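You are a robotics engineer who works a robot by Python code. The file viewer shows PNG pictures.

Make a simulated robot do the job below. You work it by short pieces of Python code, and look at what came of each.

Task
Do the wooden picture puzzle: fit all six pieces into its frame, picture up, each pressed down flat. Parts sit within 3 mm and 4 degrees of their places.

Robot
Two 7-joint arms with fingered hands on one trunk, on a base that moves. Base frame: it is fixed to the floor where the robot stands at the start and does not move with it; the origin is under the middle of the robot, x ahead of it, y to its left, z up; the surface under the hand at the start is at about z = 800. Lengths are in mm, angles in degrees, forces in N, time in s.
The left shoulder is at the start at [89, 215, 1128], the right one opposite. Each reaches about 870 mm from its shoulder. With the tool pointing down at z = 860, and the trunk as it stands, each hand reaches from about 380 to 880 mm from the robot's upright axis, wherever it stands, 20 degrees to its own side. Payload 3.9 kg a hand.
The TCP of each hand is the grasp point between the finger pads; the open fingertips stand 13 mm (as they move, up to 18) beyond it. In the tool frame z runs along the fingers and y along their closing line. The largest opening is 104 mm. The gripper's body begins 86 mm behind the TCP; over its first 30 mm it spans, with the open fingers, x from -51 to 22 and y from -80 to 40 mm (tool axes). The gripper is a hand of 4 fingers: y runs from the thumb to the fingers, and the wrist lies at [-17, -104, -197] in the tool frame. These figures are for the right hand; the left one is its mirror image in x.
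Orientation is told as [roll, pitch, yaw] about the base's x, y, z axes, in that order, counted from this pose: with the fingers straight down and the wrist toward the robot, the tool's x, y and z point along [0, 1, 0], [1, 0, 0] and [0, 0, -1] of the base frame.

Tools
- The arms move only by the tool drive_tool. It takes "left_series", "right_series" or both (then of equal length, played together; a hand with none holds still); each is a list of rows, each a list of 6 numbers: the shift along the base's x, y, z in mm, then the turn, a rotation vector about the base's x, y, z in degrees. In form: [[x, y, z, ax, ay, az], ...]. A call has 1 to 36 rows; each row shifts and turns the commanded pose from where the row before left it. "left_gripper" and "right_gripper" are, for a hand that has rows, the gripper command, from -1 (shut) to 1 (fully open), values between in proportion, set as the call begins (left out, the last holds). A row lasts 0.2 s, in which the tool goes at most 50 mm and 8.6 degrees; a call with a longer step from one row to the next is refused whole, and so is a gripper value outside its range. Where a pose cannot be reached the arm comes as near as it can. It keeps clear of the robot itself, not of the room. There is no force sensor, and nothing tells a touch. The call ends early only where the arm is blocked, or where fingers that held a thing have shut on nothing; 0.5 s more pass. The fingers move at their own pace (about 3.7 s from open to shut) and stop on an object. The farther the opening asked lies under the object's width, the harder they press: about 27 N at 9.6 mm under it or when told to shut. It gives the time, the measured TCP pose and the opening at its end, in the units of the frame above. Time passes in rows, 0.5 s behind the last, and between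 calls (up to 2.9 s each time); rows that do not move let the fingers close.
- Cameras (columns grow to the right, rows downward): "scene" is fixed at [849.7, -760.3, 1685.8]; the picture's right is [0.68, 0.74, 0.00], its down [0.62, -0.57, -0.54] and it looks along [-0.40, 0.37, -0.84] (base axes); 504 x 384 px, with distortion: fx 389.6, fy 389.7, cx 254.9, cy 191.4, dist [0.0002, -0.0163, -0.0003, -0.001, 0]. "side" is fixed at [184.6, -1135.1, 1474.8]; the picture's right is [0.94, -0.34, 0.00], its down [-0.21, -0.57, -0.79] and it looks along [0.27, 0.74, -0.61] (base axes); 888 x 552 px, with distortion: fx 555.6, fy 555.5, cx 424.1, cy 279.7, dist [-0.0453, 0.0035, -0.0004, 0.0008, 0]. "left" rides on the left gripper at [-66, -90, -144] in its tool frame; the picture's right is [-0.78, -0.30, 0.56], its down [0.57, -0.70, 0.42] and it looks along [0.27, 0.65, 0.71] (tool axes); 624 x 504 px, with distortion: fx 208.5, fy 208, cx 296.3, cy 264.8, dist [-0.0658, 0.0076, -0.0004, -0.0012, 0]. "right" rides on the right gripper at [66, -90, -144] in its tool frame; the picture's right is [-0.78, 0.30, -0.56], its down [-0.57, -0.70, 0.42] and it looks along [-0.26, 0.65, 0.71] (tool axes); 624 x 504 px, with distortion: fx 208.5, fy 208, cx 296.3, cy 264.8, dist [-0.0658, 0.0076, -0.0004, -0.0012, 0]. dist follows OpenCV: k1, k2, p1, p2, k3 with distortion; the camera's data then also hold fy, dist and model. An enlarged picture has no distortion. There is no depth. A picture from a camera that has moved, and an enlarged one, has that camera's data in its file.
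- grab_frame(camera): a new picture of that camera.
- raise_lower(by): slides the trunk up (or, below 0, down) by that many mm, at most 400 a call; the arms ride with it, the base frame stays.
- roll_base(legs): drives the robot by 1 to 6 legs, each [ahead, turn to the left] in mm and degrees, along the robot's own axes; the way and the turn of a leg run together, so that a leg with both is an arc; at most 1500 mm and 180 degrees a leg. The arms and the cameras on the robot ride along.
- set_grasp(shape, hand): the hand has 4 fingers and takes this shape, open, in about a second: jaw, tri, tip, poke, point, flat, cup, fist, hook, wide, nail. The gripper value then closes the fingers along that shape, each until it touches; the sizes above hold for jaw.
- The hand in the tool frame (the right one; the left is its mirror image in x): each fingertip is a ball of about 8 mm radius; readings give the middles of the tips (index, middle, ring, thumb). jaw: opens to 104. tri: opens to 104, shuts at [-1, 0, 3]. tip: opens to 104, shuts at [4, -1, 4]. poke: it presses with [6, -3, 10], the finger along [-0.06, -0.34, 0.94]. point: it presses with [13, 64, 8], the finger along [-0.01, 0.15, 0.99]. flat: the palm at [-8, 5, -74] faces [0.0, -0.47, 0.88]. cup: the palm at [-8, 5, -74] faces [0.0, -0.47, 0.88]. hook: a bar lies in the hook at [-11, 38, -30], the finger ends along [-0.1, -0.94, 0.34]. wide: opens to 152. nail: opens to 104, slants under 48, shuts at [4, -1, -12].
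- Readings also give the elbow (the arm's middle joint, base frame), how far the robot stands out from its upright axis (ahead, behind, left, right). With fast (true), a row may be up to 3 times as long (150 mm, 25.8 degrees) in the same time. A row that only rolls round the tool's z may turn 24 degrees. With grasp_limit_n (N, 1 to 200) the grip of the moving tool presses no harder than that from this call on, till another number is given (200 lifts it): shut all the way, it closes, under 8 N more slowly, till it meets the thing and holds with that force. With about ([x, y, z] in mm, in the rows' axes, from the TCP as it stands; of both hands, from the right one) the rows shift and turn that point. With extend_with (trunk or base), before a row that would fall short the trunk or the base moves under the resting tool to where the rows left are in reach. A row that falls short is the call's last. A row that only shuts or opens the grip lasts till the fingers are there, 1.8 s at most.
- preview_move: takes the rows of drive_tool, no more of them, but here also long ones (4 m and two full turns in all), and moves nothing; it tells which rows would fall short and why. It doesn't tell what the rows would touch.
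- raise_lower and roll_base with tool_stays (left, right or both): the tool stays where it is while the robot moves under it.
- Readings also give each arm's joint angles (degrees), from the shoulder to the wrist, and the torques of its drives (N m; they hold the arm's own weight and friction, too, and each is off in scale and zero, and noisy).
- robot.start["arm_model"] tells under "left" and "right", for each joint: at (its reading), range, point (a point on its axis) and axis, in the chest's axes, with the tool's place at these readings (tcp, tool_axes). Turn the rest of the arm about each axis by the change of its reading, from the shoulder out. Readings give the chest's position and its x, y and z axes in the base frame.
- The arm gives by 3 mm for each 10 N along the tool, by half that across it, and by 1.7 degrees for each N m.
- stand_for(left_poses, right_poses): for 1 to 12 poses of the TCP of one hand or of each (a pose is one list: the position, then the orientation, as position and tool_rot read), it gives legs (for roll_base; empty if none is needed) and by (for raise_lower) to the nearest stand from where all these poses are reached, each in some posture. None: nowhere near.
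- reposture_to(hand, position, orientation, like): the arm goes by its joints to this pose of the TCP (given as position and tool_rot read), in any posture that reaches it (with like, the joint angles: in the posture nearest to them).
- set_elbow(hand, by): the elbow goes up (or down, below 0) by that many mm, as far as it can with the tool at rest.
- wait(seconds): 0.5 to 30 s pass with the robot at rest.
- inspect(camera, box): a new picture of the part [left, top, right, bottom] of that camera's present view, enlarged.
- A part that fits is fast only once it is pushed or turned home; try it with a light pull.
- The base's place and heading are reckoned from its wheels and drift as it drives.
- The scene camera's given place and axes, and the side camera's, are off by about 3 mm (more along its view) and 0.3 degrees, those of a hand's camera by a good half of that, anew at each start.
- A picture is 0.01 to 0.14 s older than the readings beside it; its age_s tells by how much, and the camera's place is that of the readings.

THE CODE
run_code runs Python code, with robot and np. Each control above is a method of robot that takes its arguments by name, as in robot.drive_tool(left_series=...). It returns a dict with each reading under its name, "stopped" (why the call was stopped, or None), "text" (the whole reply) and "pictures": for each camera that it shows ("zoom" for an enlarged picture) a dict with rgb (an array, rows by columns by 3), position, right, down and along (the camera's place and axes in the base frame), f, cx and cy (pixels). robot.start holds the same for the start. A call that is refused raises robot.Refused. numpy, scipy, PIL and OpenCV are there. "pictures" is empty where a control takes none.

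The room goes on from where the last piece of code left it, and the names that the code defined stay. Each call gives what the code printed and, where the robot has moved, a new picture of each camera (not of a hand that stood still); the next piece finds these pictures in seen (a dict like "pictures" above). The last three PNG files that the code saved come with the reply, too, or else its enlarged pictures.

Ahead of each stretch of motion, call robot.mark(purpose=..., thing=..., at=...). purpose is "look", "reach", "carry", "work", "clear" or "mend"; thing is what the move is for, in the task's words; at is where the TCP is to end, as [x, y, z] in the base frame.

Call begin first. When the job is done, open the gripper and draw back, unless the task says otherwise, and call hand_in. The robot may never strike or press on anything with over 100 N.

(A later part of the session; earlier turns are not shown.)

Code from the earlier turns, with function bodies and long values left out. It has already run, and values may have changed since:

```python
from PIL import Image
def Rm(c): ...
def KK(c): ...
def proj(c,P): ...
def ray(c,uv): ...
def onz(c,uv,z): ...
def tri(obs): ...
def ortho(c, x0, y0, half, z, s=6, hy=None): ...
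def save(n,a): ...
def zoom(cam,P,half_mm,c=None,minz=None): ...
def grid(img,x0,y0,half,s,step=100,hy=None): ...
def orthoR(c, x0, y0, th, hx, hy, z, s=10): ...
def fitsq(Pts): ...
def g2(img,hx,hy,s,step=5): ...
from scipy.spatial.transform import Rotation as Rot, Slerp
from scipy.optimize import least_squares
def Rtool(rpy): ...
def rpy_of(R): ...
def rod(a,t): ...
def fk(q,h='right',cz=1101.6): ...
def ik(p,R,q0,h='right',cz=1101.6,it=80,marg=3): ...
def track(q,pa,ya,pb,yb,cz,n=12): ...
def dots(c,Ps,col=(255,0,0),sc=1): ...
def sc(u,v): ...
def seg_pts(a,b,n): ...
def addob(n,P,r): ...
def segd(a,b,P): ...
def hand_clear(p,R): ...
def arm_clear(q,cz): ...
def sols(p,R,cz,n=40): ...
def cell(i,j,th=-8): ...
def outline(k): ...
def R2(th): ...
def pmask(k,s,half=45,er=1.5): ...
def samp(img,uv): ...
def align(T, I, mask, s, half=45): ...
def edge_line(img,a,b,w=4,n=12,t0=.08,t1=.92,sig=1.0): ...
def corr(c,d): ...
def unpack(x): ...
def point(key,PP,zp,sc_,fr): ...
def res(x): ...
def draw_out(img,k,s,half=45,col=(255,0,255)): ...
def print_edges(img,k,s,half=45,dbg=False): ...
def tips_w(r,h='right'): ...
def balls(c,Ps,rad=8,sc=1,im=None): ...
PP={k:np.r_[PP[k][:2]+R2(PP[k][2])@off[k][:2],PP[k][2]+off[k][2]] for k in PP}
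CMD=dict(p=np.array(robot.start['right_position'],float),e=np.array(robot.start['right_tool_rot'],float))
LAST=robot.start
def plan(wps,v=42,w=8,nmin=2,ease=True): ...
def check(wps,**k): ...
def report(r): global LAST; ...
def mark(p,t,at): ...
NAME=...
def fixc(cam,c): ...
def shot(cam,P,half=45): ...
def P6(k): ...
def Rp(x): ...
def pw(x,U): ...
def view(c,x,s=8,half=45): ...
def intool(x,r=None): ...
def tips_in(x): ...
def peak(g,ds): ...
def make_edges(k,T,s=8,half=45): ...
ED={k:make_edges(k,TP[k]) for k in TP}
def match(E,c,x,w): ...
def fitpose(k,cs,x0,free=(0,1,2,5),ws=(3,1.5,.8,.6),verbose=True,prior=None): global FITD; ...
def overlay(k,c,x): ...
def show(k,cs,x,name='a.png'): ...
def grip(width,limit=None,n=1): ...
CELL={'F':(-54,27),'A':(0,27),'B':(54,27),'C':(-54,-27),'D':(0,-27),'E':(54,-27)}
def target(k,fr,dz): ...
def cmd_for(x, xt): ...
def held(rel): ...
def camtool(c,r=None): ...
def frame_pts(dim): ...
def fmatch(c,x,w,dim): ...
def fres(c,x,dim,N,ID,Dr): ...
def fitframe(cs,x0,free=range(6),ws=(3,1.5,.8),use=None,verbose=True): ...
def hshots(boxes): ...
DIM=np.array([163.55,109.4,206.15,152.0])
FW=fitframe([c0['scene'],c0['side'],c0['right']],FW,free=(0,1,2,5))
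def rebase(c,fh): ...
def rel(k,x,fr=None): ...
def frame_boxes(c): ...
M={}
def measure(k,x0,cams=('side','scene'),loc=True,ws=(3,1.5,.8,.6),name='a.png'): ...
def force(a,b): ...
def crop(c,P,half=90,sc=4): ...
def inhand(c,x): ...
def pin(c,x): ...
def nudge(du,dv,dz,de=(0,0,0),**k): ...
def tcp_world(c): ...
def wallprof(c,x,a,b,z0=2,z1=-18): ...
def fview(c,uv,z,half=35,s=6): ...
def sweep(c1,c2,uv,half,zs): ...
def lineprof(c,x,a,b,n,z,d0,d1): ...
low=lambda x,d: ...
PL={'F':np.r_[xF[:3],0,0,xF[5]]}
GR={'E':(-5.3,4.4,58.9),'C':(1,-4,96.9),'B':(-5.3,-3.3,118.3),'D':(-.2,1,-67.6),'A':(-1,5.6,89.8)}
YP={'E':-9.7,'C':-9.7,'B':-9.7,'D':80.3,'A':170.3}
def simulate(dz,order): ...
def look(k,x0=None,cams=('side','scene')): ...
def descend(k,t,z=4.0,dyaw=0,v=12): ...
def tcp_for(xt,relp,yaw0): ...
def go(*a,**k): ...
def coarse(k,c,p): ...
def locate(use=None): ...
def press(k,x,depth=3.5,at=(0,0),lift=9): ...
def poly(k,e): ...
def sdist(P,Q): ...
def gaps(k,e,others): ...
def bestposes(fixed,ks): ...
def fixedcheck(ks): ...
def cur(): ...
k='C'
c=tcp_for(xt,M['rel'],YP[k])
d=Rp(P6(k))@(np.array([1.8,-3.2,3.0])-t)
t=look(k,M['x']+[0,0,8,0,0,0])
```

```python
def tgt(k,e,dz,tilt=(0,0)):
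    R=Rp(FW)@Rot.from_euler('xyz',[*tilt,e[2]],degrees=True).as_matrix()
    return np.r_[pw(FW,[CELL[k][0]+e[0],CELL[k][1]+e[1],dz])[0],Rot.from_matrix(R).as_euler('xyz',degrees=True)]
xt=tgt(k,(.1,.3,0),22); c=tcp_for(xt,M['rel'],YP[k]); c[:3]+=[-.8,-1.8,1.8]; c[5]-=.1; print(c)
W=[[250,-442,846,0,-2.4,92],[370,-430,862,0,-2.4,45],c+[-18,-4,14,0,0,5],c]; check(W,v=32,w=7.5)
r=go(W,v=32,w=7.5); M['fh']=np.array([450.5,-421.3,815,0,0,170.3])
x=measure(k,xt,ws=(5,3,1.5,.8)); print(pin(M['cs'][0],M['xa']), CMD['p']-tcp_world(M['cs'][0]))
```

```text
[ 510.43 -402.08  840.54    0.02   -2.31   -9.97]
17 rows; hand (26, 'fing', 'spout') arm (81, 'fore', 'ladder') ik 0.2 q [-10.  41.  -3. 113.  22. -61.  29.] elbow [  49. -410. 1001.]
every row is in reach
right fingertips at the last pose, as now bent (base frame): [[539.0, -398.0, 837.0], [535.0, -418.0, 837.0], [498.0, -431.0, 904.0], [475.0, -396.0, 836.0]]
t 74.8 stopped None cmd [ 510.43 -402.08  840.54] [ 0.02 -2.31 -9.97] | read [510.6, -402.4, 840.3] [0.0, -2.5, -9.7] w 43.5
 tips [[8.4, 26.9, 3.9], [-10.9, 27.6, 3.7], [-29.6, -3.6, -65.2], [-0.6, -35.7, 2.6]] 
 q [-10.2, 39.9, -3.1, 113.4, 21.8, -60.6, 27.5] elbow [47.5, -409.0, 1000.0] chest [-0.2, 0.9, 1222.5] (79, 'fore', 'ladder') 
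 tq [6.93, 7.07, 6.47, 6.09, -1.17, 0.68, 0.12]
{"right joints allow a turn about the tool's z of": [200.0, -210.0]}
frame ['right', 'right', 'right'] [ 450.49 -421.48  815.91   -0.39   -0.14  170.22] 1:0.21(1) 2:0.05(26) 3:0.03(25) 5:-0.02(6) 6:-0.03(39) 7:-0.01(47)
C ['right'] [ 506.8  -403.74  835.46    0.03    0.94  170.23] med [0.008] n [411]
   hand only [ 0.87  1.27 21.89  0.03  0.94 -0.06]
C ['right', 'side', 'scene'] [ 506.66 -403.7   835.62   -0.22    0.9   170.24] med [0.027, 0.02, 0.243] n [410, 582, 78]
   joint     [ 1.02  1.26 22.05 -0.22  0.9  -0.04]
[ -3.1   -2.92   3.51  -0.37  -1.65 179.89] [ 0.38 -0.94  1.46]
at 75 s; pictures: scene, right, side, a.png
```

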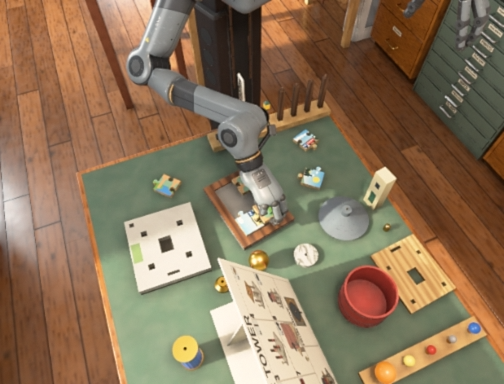

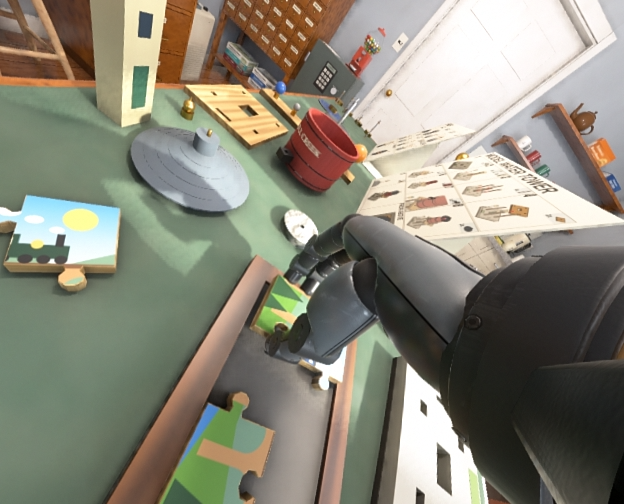

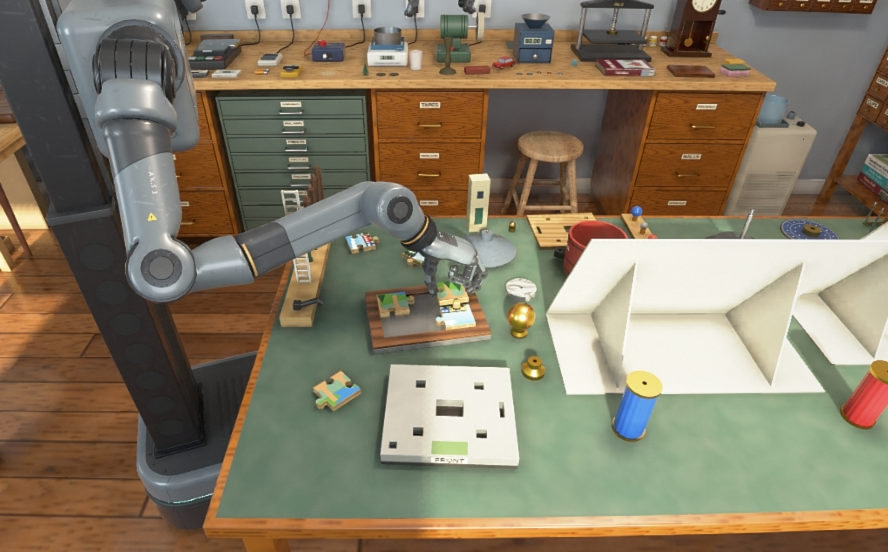

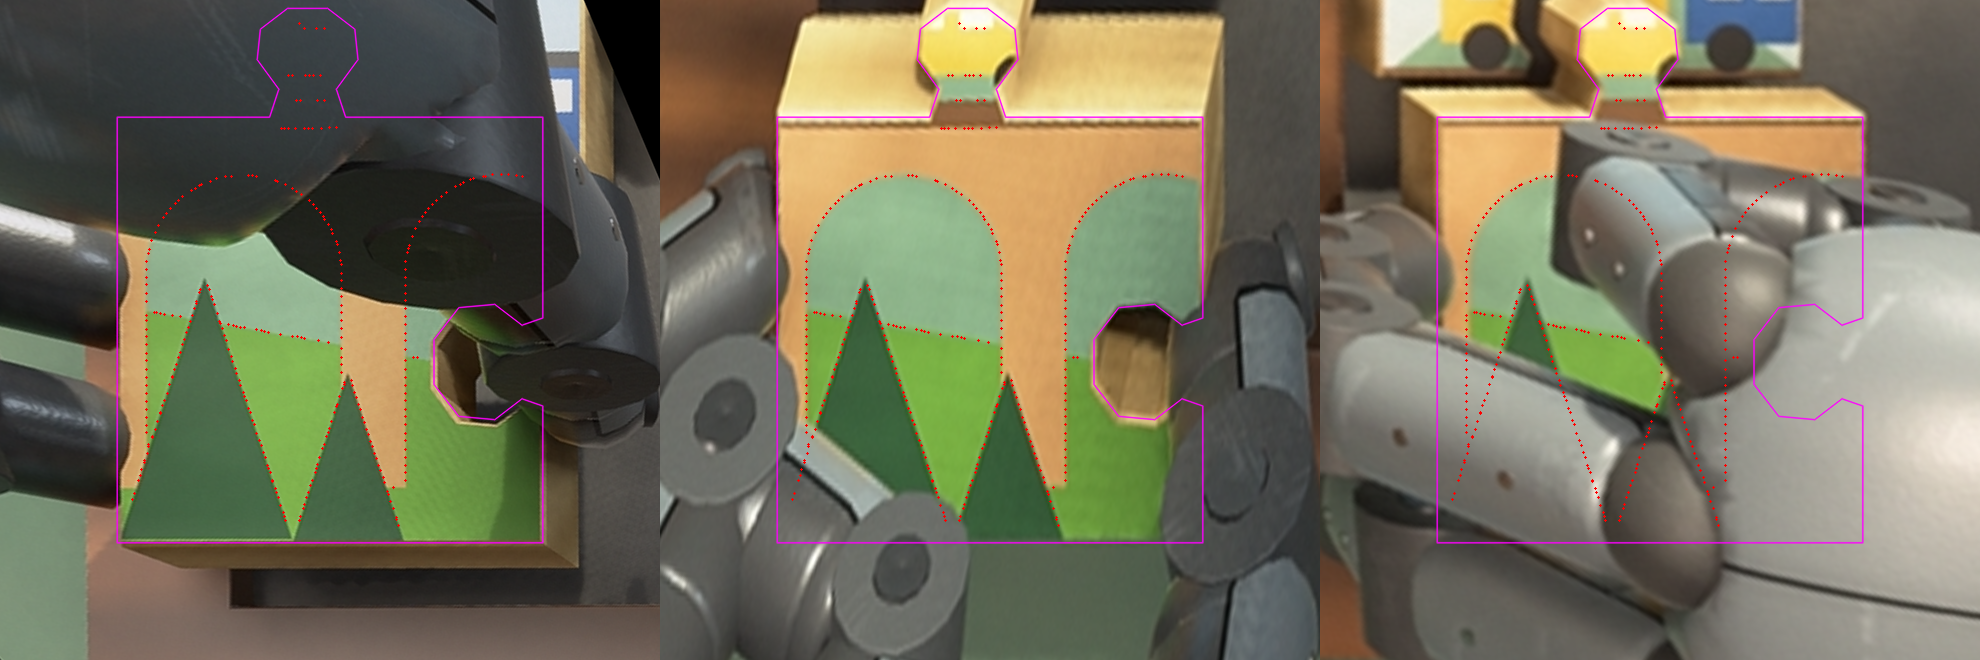

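```python
def show_gaps(k,x): e=rel(k,x); g=gaps(k,e[[0,1,5]],cur()); print('   gaps',{a:round(float(b),2) for a,b in g.items()}); return e,g
r=nudge(-.9,-.7,-2.5)
x=measure(k,tgt(k,(.2,.6,0),19.7),cams=('side',)); e,g=show_gaps(k,x); ref=LAST
if min(g.values())>.3:
    r=nudge(.1-e[0],.5-e[1],11.8-e[2],v=4)
    x=measure(k,tgt(k,(.1,.5,0),12.5),cams=('side',),ws=(4,2,1,.6)); e,g=show_gaps(k,x); print(pin(M['cs'][0],M['xa']),force(ref,LAST))
```

```text
t 75.5 stopped None cmd [ 511.44 -401.54  838.04] [ 0.02 -2.31 -9.97] | read [512.1, -403.9, 837.5] [0.0, -2.4, -9.9] w 43.5
 tips [[8.4, 26.9, 3.9], [-10.9, 27.6, 3.7], [-29.6, -3.6, -65.2], [-0.6, -35.7, 2.6]] 
 q [-10.1, 39.8, -3.2, 112.8, 21.8, -60.3, 27.4] elbow [46.6, -407.3, 999.7] chest [-0.1, 0.9, 1222.5] (80, 'fore', 'ladder') 
 tq [7.65, 7.5, 6.58, 5.93, -1.04, 0.77, 0.04]
{"right joints allow a turn about the tool's z of": [200.0, -210.0]}
frame ['right', 'right', 'right'] [ 449.86 -421.    815.52   -0.37   -0.03  170.21] 1:0.21(1) 2:0.05(25) 3:0.03(25) 5:-0.01(6) 6:-0.02(38) 7:-0.01(48)
C ['right'] [ 507.21 -404.46  832.4    -0.02    0.8   170.17] med [0.008] n [411]
   hand only [ 0.34  1.92 18.82 -0.02  0.8  -0.11]
C ['right', 'side'] [ 507.14 -404.41  832.49   -0.19    0.76  170.2 ] med [0.012, 0.02] n [411, 577]
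   joint     [ 0.42  1.88 18.92 -0.19  0.76 -0.09]
   gaps {'fr': 1.43, 'F': -0.39}
at 76 s; pictures: scene, right, side, a.png
```

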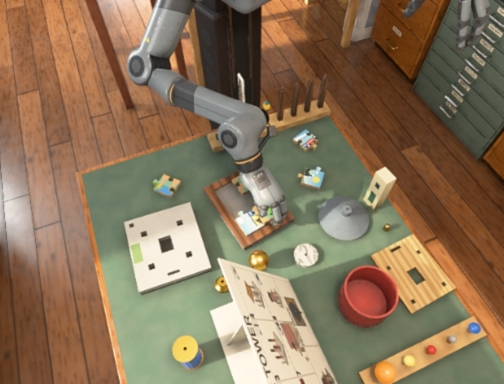

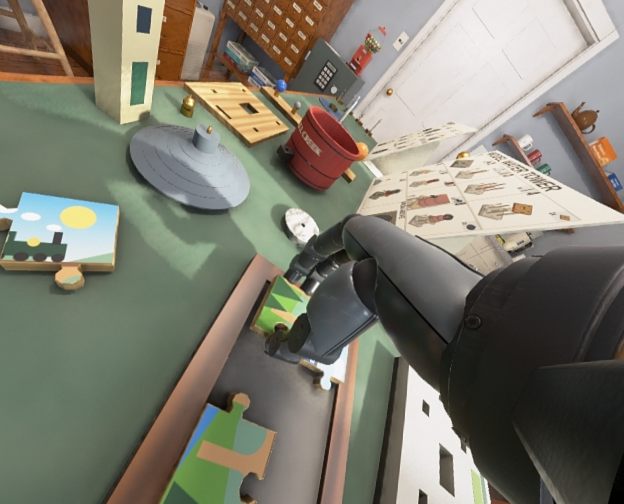

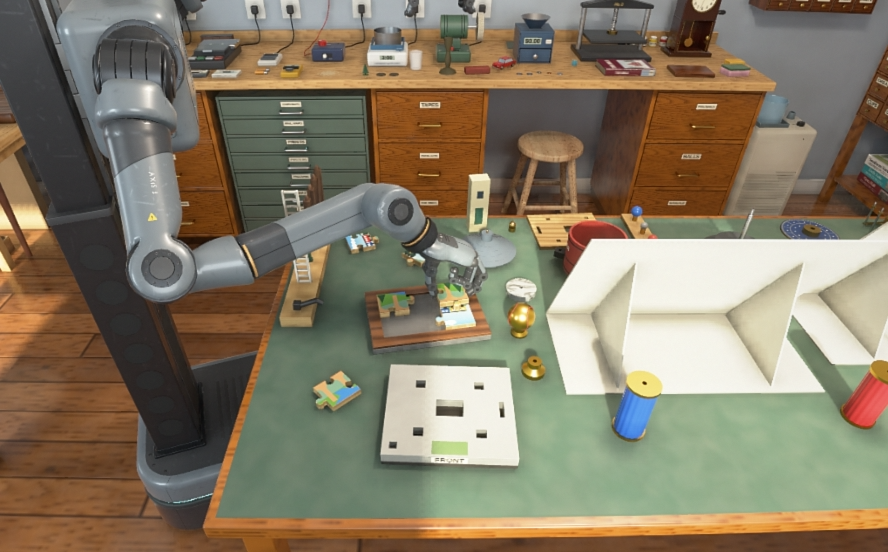

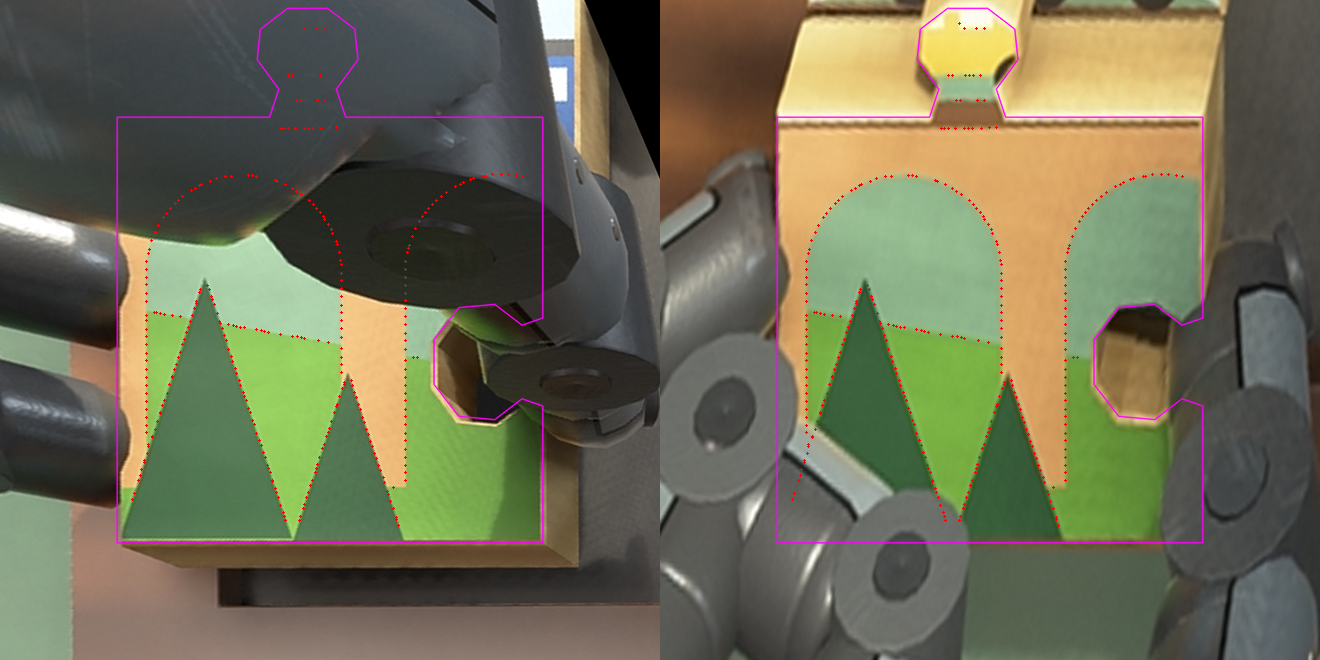

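```python
r=nudge(-.25,-1.45,-.3)
x=measure(k,tgt(k,(.2,.6,0),18.8),cams=('side',)); e,g=show_gaps(k,x); ref=LAST
if min(g.values())>.3:
    r=nudge(.1-e[0],.3-e[1],11.5-e[2],v=4)
    x=measure(k,tgt(k,(.1,.5,0),12.5),cams=('side',),ws=(4,2,1,.6)); e,g=show_gaps(k,x); print(pin(M['cs'][0],M['xa']),force(ref,LAST))
```

```text
t 76.1 stopped None cmd [ 511.93 -400.15  837.74] [ 0.02 -2.31 -9.97] | read [511.5, -401.8, 837.4] [0.0, -2.4, -9.9] w 43.5
 tips [[8.4, 26.9, 3.9], [-10.9, 27.6, 3.7], [-29.6, -3.6, -65.2], [-0.6, -35.7, 2.6]] 
 q [-9.9, 39.6, -3.4, 112.8, 21.5, -60.3, 27.5] elbow [51.8, -407.2, 998.3] chest [-0.0, 0.9, 1222.5] (78, 'fore', 'ladder') 
 tq [6.83, 7.31, 6.74, 6.3, -1.09, 0.66, 0.11]
{"right joints allow a turn about the tool's z of": [200.0, -210.0]}
frame ['right', 'right', 'right'] [ 449.87 -421.89  815.21   -0.37   -0.17  170.17] 2:0.04(27) 3:0.04(23) 5:-0.00(4) 6:-0.02(40) 7:-0.01(45)
C ['right'] [ 508.32 -402.88  831.93    0.05    0.86  170.21] med [0.007] n [411]
   hand only [-0.48  0.18 18.36  0.05  0.86 -0.07]
C ['right', 'side'] [ 508.02 -402.73  832.19   -0.42    0.91  170.15] med [0.076, 0.046] n [410, 575]
   joint     [-0.16  0.07 18.62 -0.42  0.91 -0.13]
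   gaps {'fr': 0.83, 'F': 0.24}
at 76 s; pictures: scene, side, a.png
```

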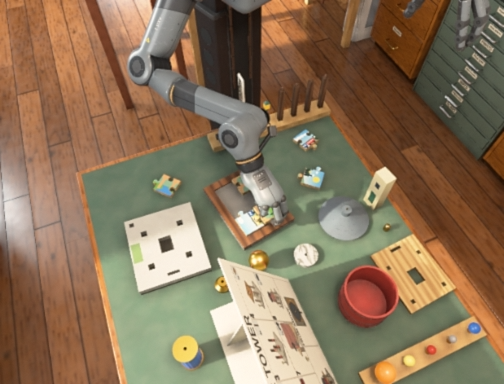

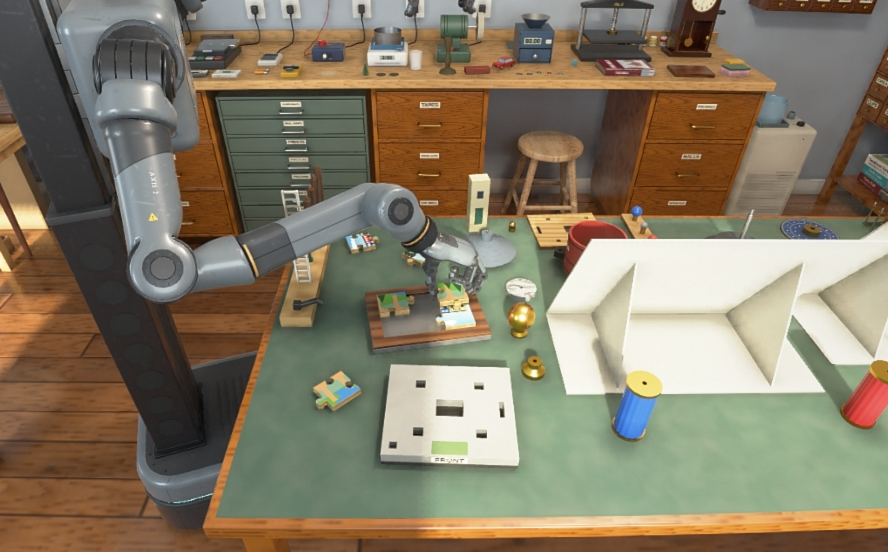

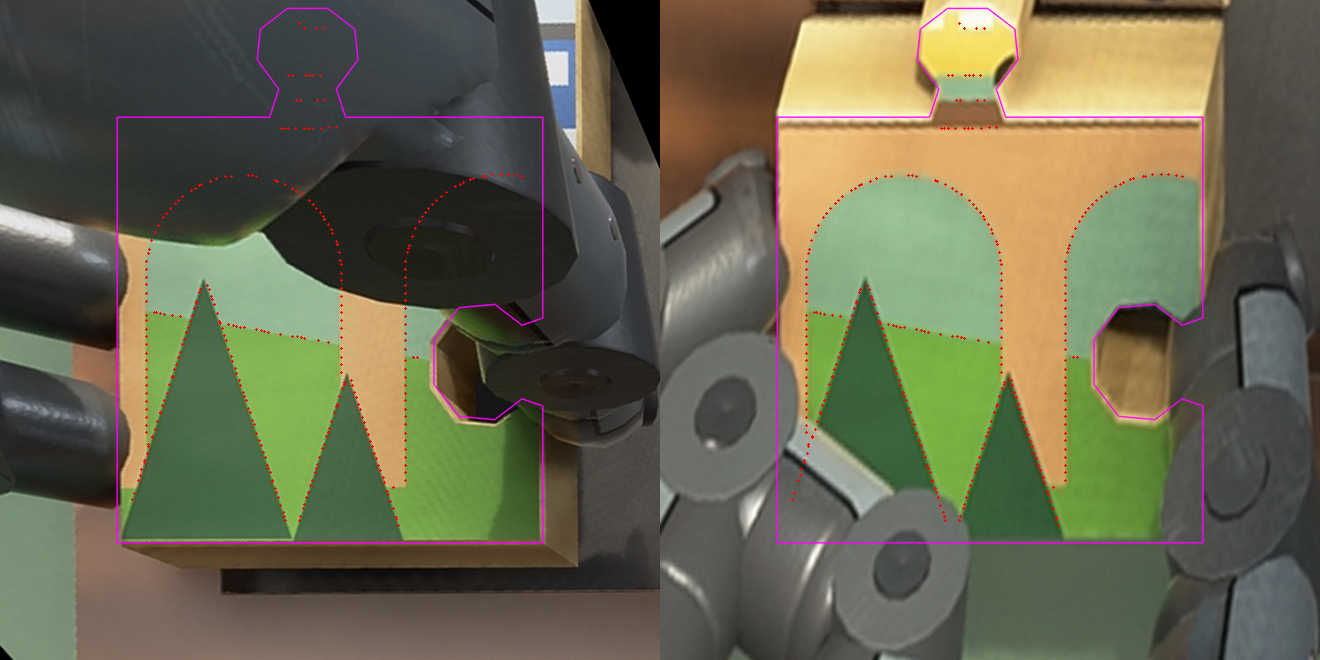

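```python
def compose(fh,x):
    R=Rp(fh)@Rp(FW).T; return np.r_[fh[:3]+R@(x[:3]-FW[:3]),Rot.from_matrix(R@Rp(x)).as_euler('xyz',degrees=True)]
_locate=locate; STATIC=['E']
def locate(use=None):
    fh=_locate(); pd=[]
    for s in STATIC:
        x0=compose(fh,PL[s]); c0_=fixc('right',robot.grab_frame(camera='right')['pictures']['right']); uv=proj(c0_,x0[:3])[0]
        if not(0<uv[0]<624 and 0<uv[1]<504): continue
        c=shot('right',x0[:3],45); xs=fitpose(s,[c],x0,verbose=False); ok,d=match(ED[s],c,xs,.5)
        if ok.sum()<120: continue
        U=ED[s]['U'][ok][::4];N=ED[s]['N'][ok][::4]; pd.append((s,c,U,N,pw(xs,U+d[ok,None][::4]*N)-c['position']))
    if not pd: return fh
    data=[(c,)+fmatch(c,fh,1.,DIM) for c in M['hs']]
    def f(y):
        xx=fh+y; out=[fres(c,xx,DIM,N,ID,Dr) for c,U,N,ID,Dr in data]
        for s,c,U,N,Dr in pd:
            xs=compose(xx,PL[s]); R=Rp(xs); o=(c['position']-xs[:3])@R; d=Dr@R; out.append(((o-d*(o[2]/d[:,2:3])-U)*N).sum(1))
        return np.concatenate(out)
    r=least_squares(f,np.zeros(6),loss='soft_l1',f_scale=.15); M['fh']=fh+r.x; print('   with',[p[0] for p in pd],r.x.round(2),round(float(np.median(np.abs(r.fun))),3)); return M['fh']
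r=nudge(.15,.25,-7,v=3.5)
x=measure(k,tgt(k,(.1,.3,0),12),cams=('side',),ws=(4,2,1,.6)); e,g=show_gaps(k,x); print(pin(M['cs'][0],M['xa']),force(ref,LAST)); save('b.png',M['cs'][1]['rgb'])
```

```text
t 77.2 stopped None cmd [ 511.74 -400.37  830.74] [ 0.02 -2.31 -9.97] | read [511.1, -400.9, 831.9] [0.0, -2.4, -9.9] w 43.5
 tips [[8.4, 26.9, 3.9], [-10.9, 27.6, 3.7], [-29.6, -3.6, -65.2], [-0.6, -35.7, 2.6]] 
 q [-9.9, 39.2, -3.9, 111.9, 21.0, -59.5, 27.5] elbow [48.5, -404.1, 997.2] chest [-0.0, 0.8, 1222.5] (77, 'fore', 'ladder') 
 tq [6.94, 7.03, 6.28, 5.99, -1.03, 0.85, 0.09]
{"right joints allow a turn about the tool's z of": [190.0, -210.0]}
frame ['right', 'right', 'right'] [ 449.62 -420.91  815.48   -0.32   -0.04  170.3 ] 2:0.04(23) 3:0.04(21) 5:0.00(5) 6:-0.03(37) 7:-0.01(45)
   with ['E'] [ 0.3  -0.11 -0.43  0.29  0.01 -0.07] 0.079
C ['right'] [ 508.09 -402.17  825.96   -0.36    0.8   170.26] med [0.008] n [411]
   hand only [-0.14 -0.49 12.39 -0.36  0.8  -0.02]
C ['right', 'side'] [ 508.17 -402.34  825.66   -0.36    1.    170.13] med [0.051, 0.043] n [411, 567]
   joint     [-0.24 -0.34 12.09 -0.36  1.   -0.15]
   gaps {'fr': 0.54, 'F': -0.06}
[ -3.12  -2.92   3.51  -0.33  -1.65 179.91] [-1.94 -0.24  1.82  0.07  0.03 -0.01]
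at 77 s; pictures: scene, right, side, a.png, b.png
```

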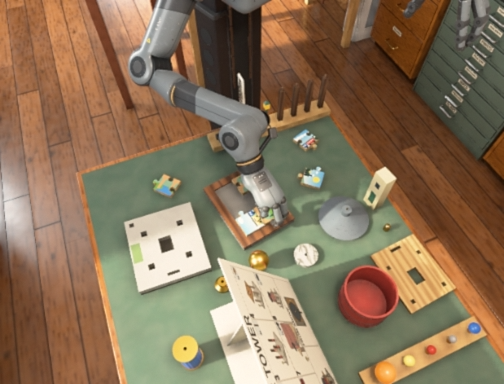

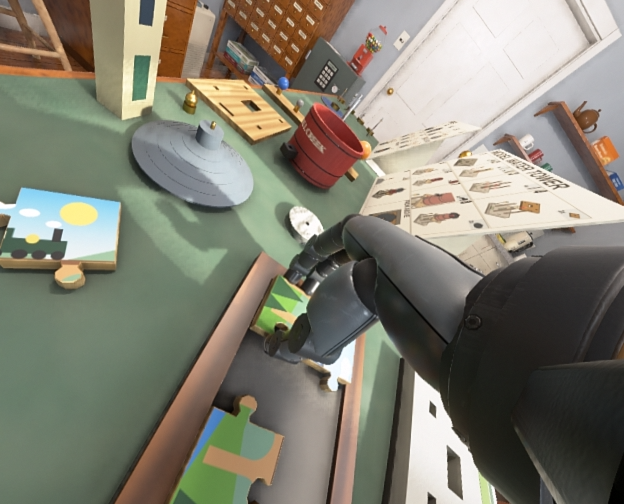

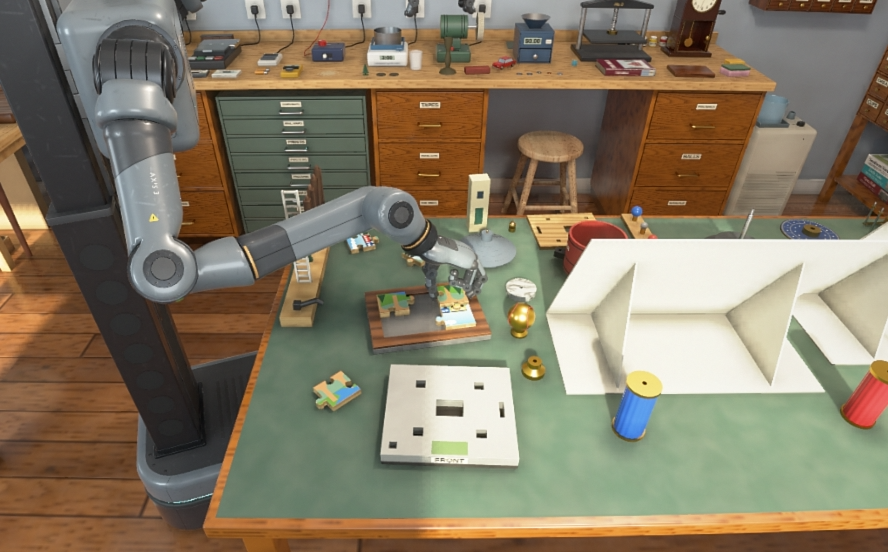

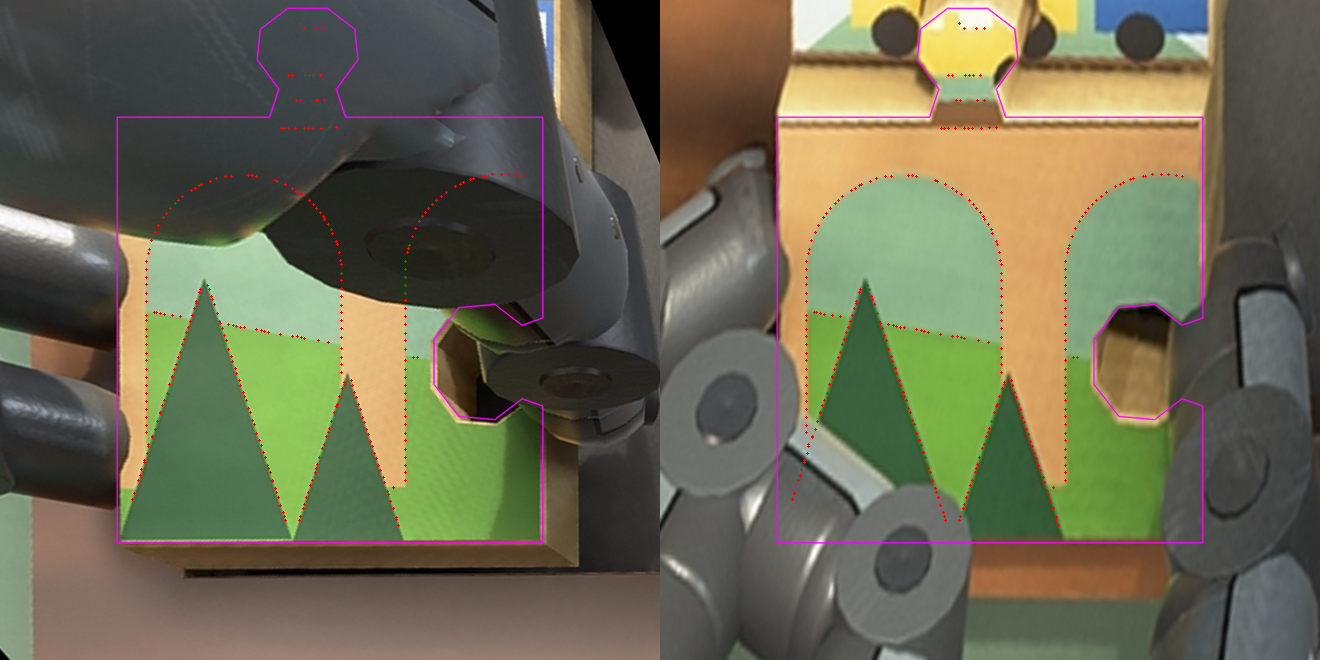

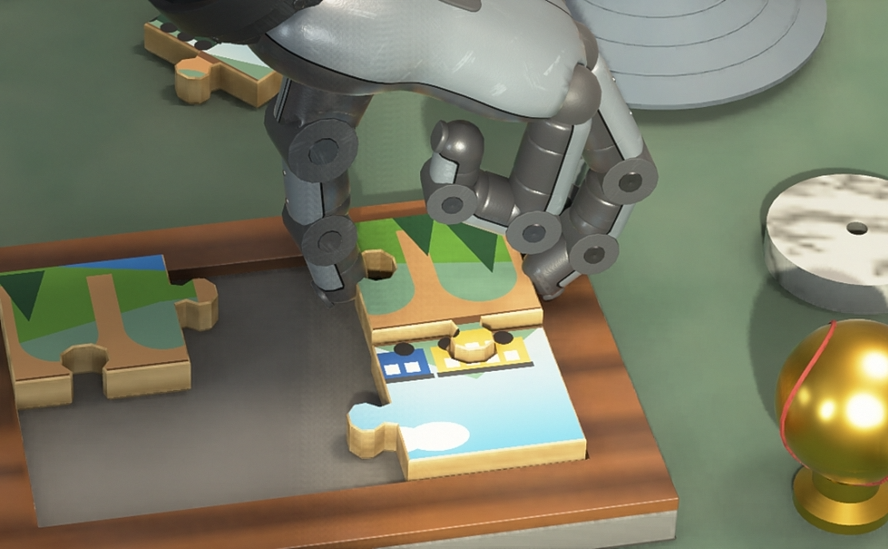

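```python
r=nudge(.3,.35,-3.0,v=3.5)
x=measure(k,tgt(k,(.1,0,0),10),cams=('side',),ws=(4,2,1,.6)); e,g=show_gaps(k,x); print(pin(M['cs'][0],M['xa']),force(ref,LAST))
if g['fr']>.2:
    r=grip(0,2); x=measure(k,x,cams=('side',),ws=(4,2,1,.6)); print(pin(M['cs'][0],M['xa']))
    r=grip(60); x=measure(k,tgt(k,(.1,0,0),7.5),cams=('side',),ws=(4,2,1,.6)); print(pin(M['cs'][0],M['xa'])); save('b.png',M['cs'][1]['rgb'])
    xf=fitpose('F',[shot(c,PL['F'][:3],50) for c in ('side','scene')],PL['F']); print(rel('F',xf))
```

```text
t 78.1 stopped None cmd [ 511.38 -400.67  827.74] [ 0.02 -2.31 -9.97] | read [512.0, -400.2, 829.5] [0.0, -2.6, -9.8] w 43.5
 tips [[8.4, 26.9, 3.9], [-10.9, 27.6, 3.7], [-29.6, -3.6, -65.2], [-0.6, -35.7, 2.6]] 
 q [-9.9, 39.0, -4.1, 111.7, 20.6, -59.0, 27.5] elbow [47.5, -401.9, 993.7] chest [-0.5, 1.2, 1222.6] (76, 'fore', 'ladder') 
 tq [6.58, 7.11, 5.63, 5.63, -0.85, 0.63, 0.15]
{"right joints allow a turn about the tool's z of": [190.0, -210.0]}
frame ['right', 'right', 'right'] [ 453.03 -421.9   815.27   -0.3    -0.08  170.31] 1:0.01(7) 2:0.04(22) 3:0.02(26) 6:-0.02(39) 7:-0.01(45)
   with ['E'] [-3.26  0.53 -0.36  0.25  0.04 -0.06] 0.099
C ['right'] [ 507.83 -401.84  823.88   -0.25    1.    170.29] med [0.008] n [411]
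   hand only [ 0.18 -0.77 10.3  -0.25  1.    0.  ]
C ['right', 'side'] [ 507.94 -402.    823.6    -0.24    1.14  170.2 ] med [0.028, 0.03] n [411, 569]
   joint     [ 0.04 -0.63 10.02 -0.24  1.14 -0.09]
   gaps {'fr': 0.28, 'F': -0.04}
[ -3.12  -2.97   3.47  -0.29  -1.6  179.92] [-1.71 -0.66  2.75  0.06 -0.06  0.07]
t 78.8 stopped None cmd [ 511.38 -400.67  827.74] [ 0.02 -2.31 -9.97] | read [512.0, -400.2, 829.3] [0.0, -2.6, -9.8] w 45.4
 tips [[8.4, 26.9, 3.9], [-10.9, 27.6, 3.7], [-29.7, -5.0, -63.0], [0.0, -37.0, 3.0]] 
 q [-10.0, 38.9, -4.1, 111.7, 20.6, -59.0, 27.5] elbow [47.5, -401.9, 993.7] chest [-0.4, 1.1, 1222.6] (76, 'fore', 'ladder') 
 tq [6.13, 7.22, 5.69, 5.8, -0.7, 0.42, 0.08]
{"right joints allow a turn about the tool's z of": [190.0, -210.0]}
frame ['right', 'right', 'right'] [ 452.73 -421.87  815.39   -0.34   -0.07  170.31] 1:0.01(7) 2:0.02(23) 3:0.03(21) 6:-0.02(37) 7:-0.01(44)
   with ['E'] [-3.01  0.48 -0.39  0.28  0.05 -0.05] 0.101
C ['right'] [ 507.62 -401.76  823.84   -0.41    0.97  170.15] med [0.008] n [412]
   hand only [ 0.4  -0.81 10.27 -0.41  0.97 -0.14]
C ['right', 'side'] [ 507.71 -401.89  823.61   -0.4     1.1   170.07] med [0.024, 0.029] n [412, 555]
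   joint     [ 0.29 -0.7  10.03 -0.4   1.1  -0.21]
[ -3.05  -3.12   3.08  -0.47  -1.6  179.8 ]
t 80.3 stopped None cmd [ 511.38 -400.67  827.74] [ 0.02 -2.31 -9.97] | read [512.3, -400.7, 827.0] [0.0, -2.5, -9.7] w 62.9
 tips [[9.8, 38.0, 4.2], [-10.9, 41.2, 2.7], [-30.3, -7.0, -54.4], [0.4, -38.9, 2.5]] 
 q [-10.0, 38.9, -4.1, 111.6, 20.6, -59.0, 27.5] elbow [47.5, -401.9, 993.7] chest [-0.3, 1.0, 1222.5] (77, 'fore', 'ladder') 
 tq [7.6, 7.62, 6.44, 5.5, -0.91, 0.7, 0.06]
{"right joints allow a turn about the tool's z of": [190.0, -210.0]}
frame ['right', 'right', 'right'] [ 451.26 -419.85  815.57   -0.28   -0.1   170.24] 1:0.03(4) 2:0.03(23) 3:0.02(23) 5:-0.10(6) 6:-0.02(37) 7:-0.00(43)
   with ['E'] [ 0.11 -0.03 -0.3   0.21  0.04 -0.07] 0.092
C ['right'] [ 506.99 -401.74  821.13   -0.09   -0.08  170.41] med [0.008] n [416]
   hand only [ 1.02 -0.73  7.56 -0.09 -0.08  0.12]
C ['right', 'side'] [ 507.11 -401.87  820.88    0.03   -0.02  170.29] med [0.018, 0.023] n [416, 544]
   joint     [ 0.88 -0.62  7.31  0.03 -0.02  0.  ]
[  -3.15   -3.55    5.06   -0.14   -2.58 -179.94]
F ['side', 'scene'] [ 498.42 -455.73  821.06    0.      0.    170.75] med [0.029, 0.049] n [584, 584]
[ 0.36 -0.07  7.49  0.    0.    0.47]
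at 80 s; pictures: scene, right, side, a.png, b.png
```

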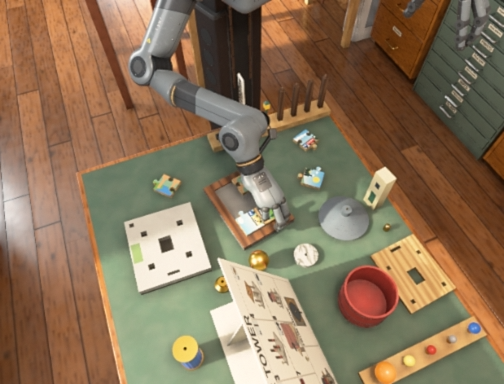

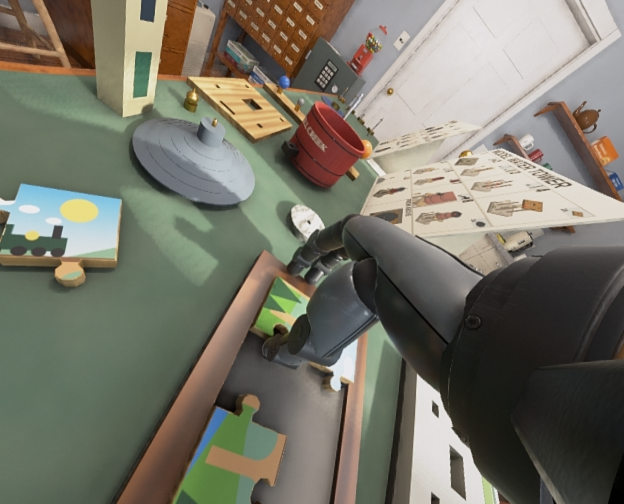

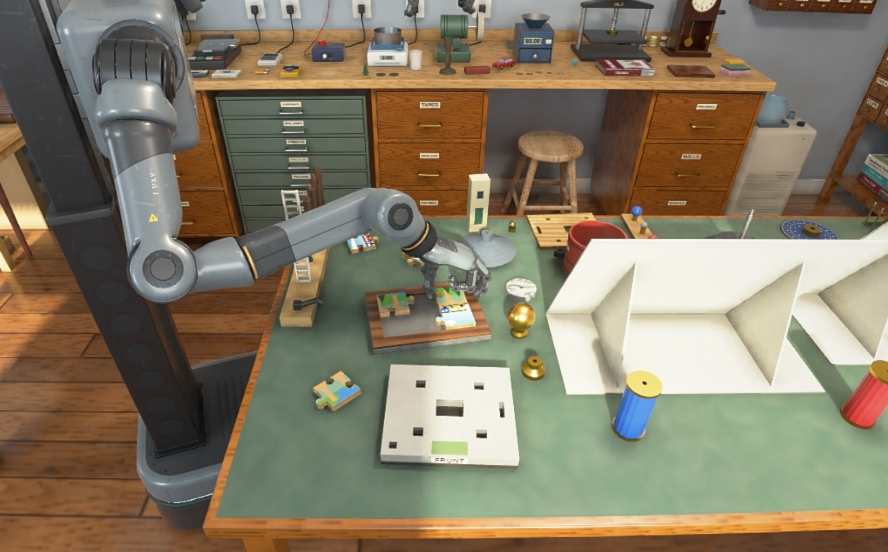

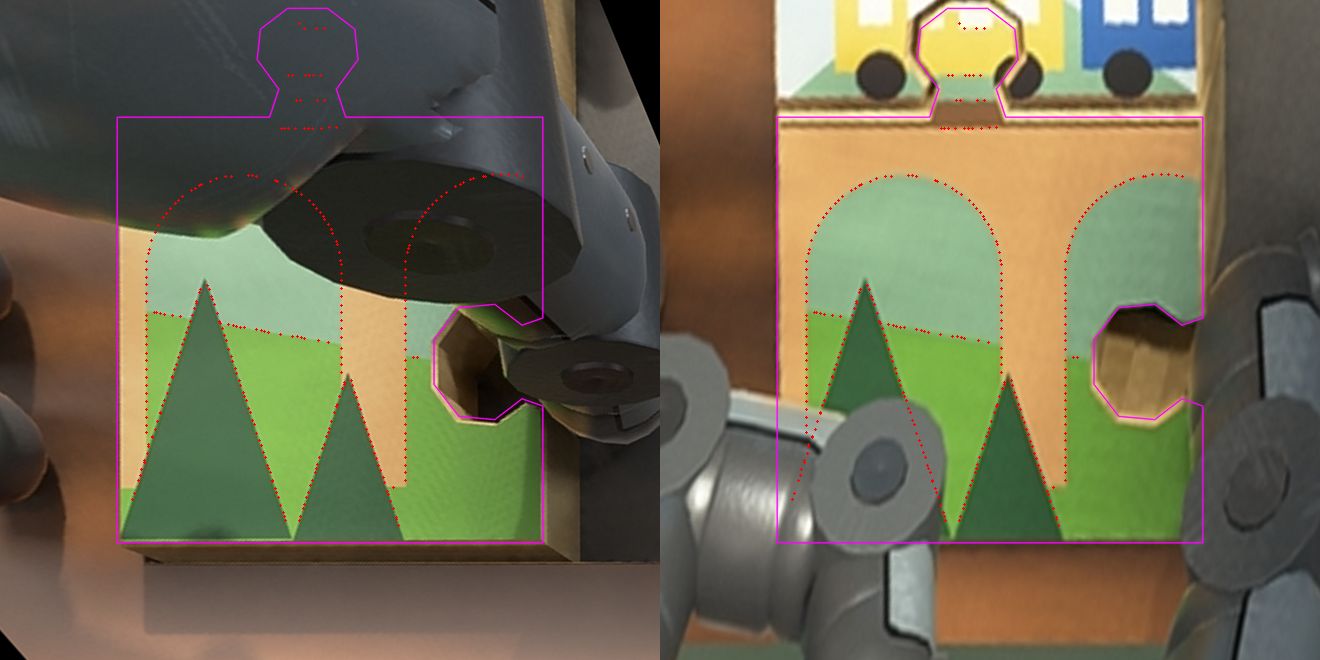

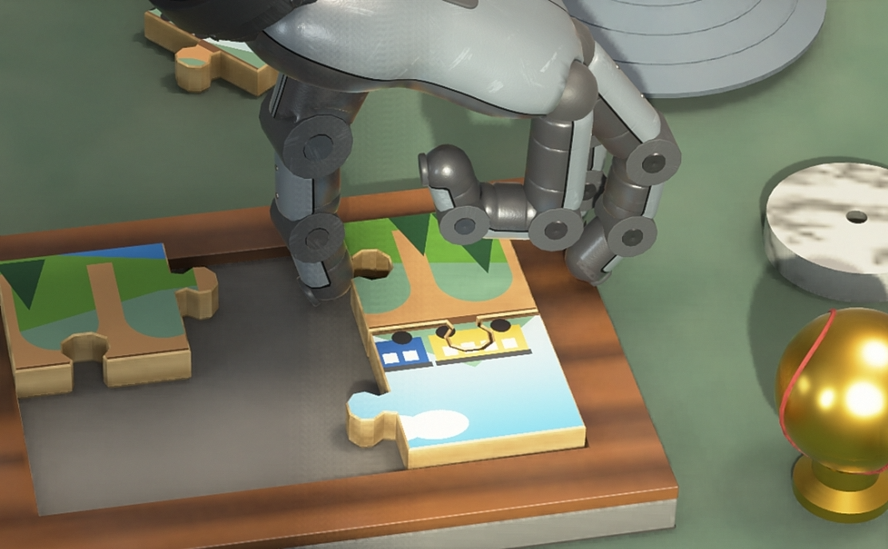

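```python
PL['C']=np.r_[x[:3],0,0,x[5]]; PL['F']=xf
def press(k,x,depth=4.5,at=(0,0),away=(0,0),check_=True):
    OFF=CMD['p']-tcp_world(M['cs'][0]); P=pw(np.r_[x[:3],0,0,x[5]],at)[0]; pc=np.r_[P[:2]+OFF[:2],P[2]+14.8+1.2]; e=np.array([0,0,CMD['e'][2]])
    mark('work',NAME[k],pc-[0,0,depth]); top=max(pc[2]+4.5,CMD['p'][2]+5)
    go([np.r_[CMD['p'][:2]+(Rp(FW)@[*away,0])[:2],top-1,CMD['e']],np.r_[pc[:2],top,e]],v=11); ref=LAST
    go([np.r_[pc-[0,0,depth],e]],width=22,pre=2,v=4,limit=200); print('force',force(ref,LAST)); return ref
ref=press(k,x,at=(0,9),away=(1,0))
x=measure(k,x,cams=('side',))
mark('clear',NAME[k],CMD['p']+[0,0,16]); r=nudge(0,0,16,v=14)
fixedcheck('CEF'); bp=bestposes(cur(),'DAB')
k='D'; GR['D']=(-.7,1.0,-67.6)
g=np.r_[pw(P6(k),GR[k][:2])[0][:2]+[-.5,-3.3],812.8,0,0,GR[k][2]]
W=[[470,-420,866,0,0,-16],[340,-495,868,0,-1,-48],g+[14,8,40,0,-2,3],g+[0,0,24,0,-2,0]]; check(W,v=35,w=7.5); print(g)
```

```text
t 81.6 stopped None cmd [ 506.16 -412.22  841.38] [-0.    0.   -9.97] | read [506.5, -413.6, 841.7] [-0.2, -0.2, -9.6] w 61.0
 tips [[9.8, 38.0, 4.2], [-11.5, 38.3, 4.5], [-30.3, -7.0, -54.4], [0.4, -38.9, 2.5]] 
 q [-9.6, 41.5, -2.0, 112.5, 25.3, -62.8, 26.1] elbow [47.7, -415.1, 1002.3] chest [-0.3, 0.9, 1222.5] (89, 'fore', 'ladder') 
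 tq [8.16, 8.44, 6.74, 5.4, -0.97, 0.6, 0.11]
{"right joints allow a turn about the tool's z of": [190.0, -210.0]}
t 84.3 stopped None cmd [ 506.16 -412.22  832.38] [ 0.    0.   -9.97] | read [506.3, -412.0, 836.2] [-0.2, -0.2, -9.6] w 21.4
 tips [[8.1, 18.0, 4.6], [-11.2, 19.6, 3.5], [-30.3, -7.0, -54.4], [-1.2, -19.3, 3.7]] 
 q [-9.4, 41.2, -2.4, 111.8, 25.0, -62.2, 26.0] elbow [52.8, -412.0, 1002.6] chest [-1.4, 0.3, 1223.1] (89, 'fore', 'ladder') 
 tq [4.12, 6.62, 2.87, 3.63, 0.02, 0.06, 0.06]
{"right joints allow a turn about the tool's z of": [190.0, -210.0]}
force [ 1.01 -2.92  8.37  0.2   0.33  0.04]
frame ['right', 'right', 'right'] [ 450.12 -422.01  816.01   -0.11   -0.21  170.27] 1:-0.12(3) 2:0.06(27) 3:0.28(41) 5:0.01(7) 6:-0.04(36) 7:-0.03(45)
   with ['E'] [-0.02  0.07 -0.1   0.13  0.04 -0.06] 0.071
C ['right'] [ 507.43 -401.84  821.03   -0.12    0.11  170.21] med [0.007] n [456]
   hand only [ 0.57 -0.7   7.45 -0.12  0.11 -0.08]
C ['right', 'side'] [ 507.47 -401.89  820.9    -0.02    0.09  170.08] med [0.017, 0.036] n [460, 383]
   joint     [ 0.52 -0.66  7.33 -0.02  0.09 -0.21]
t 85.4 stopped None cmd [ 506.16 -412.22  848.38] [ 0.    0.   -9.97] | read [508.4, -412.9, 848.5] [-0.1, -0.1, -9.6] w 22.3
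 tips [[8.1, 18.0, 4.6], [-11.2, 19.6, 3.5], [-30.3, -7.0, -54.4], [-0.8, -20.4, 3.1]] 
 q [-9.4, 41.8, -1.6, 113.3, 25.8, -63.8, 26.2] elbow [52.5, -414.6, 1002.8] chest [0.6, 0.1, 1223.4] (89, 'fore', 'ladder') 
 tq [7.83, 8.67, 7.18, 5.71, -1.03, 0.73, 0.05]
{"right joints allow a turn about the tool's z of": [190.0, -210.0]}
frame ['scene', 'side'] [ 450.09 -420.14  813.57    0.      0.    170.24] 0:-0.11(24) 1:0.26(25) 2:0.08(70) 3:0.02(13) 4:0.05(41) 5:-0.03(43) 6:0.31(65) 7:0.21(36)
C ['side', 'scene'] [ 507.35 -402.07  821.06    0.      0.    170.05] med [0.021, 0.082] n [480, 35]
    C [ 0.61 -0.46  7.49  0.    0.   -0.23]
E ['side', 'scene'] [ 400.49 -383.55  821.14    0.      0.    170.34] med [0.023, 0.022] n [554, 58]
    E [ 1.07 -0.68  7.57  0.    0.    0.05]
F ['side', 'scene'] [ 498.42 -455.73  821.06    0.      0.    170.75] med [0.029, 0.047] n [585, 579]
    F [ 0.35 -0.07  7.49  0.    0.    0.47]
{'D': ([0.72, -0.45, -0.0], 0.45), 'A': ([0.5, -0.18, -0.07], 0.46), 'B': ([0.61, -0.55, 0.0], 0.44)}
11 rows; hand (52, 'fing', 'ball') arm (87, 'fore', 'ladder') ik 0.3 q [-42.  19.  18. 129.  -3. -70.  60.] elbow [-118. -304. 1011.]
every row is in reach
right fingertips at the last pose, as now bent (base frame): [[272.0, -558.0, 833.0], [254.0, -565.0, 833.0], [226.0, -546.0, 890.0], [249.0, -525.0, 833.0]]
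[ 256.71 -542.83  812.8     0.      0.    -67.6 ]
at 85 s; pictures: scene, right, side, a.png
```

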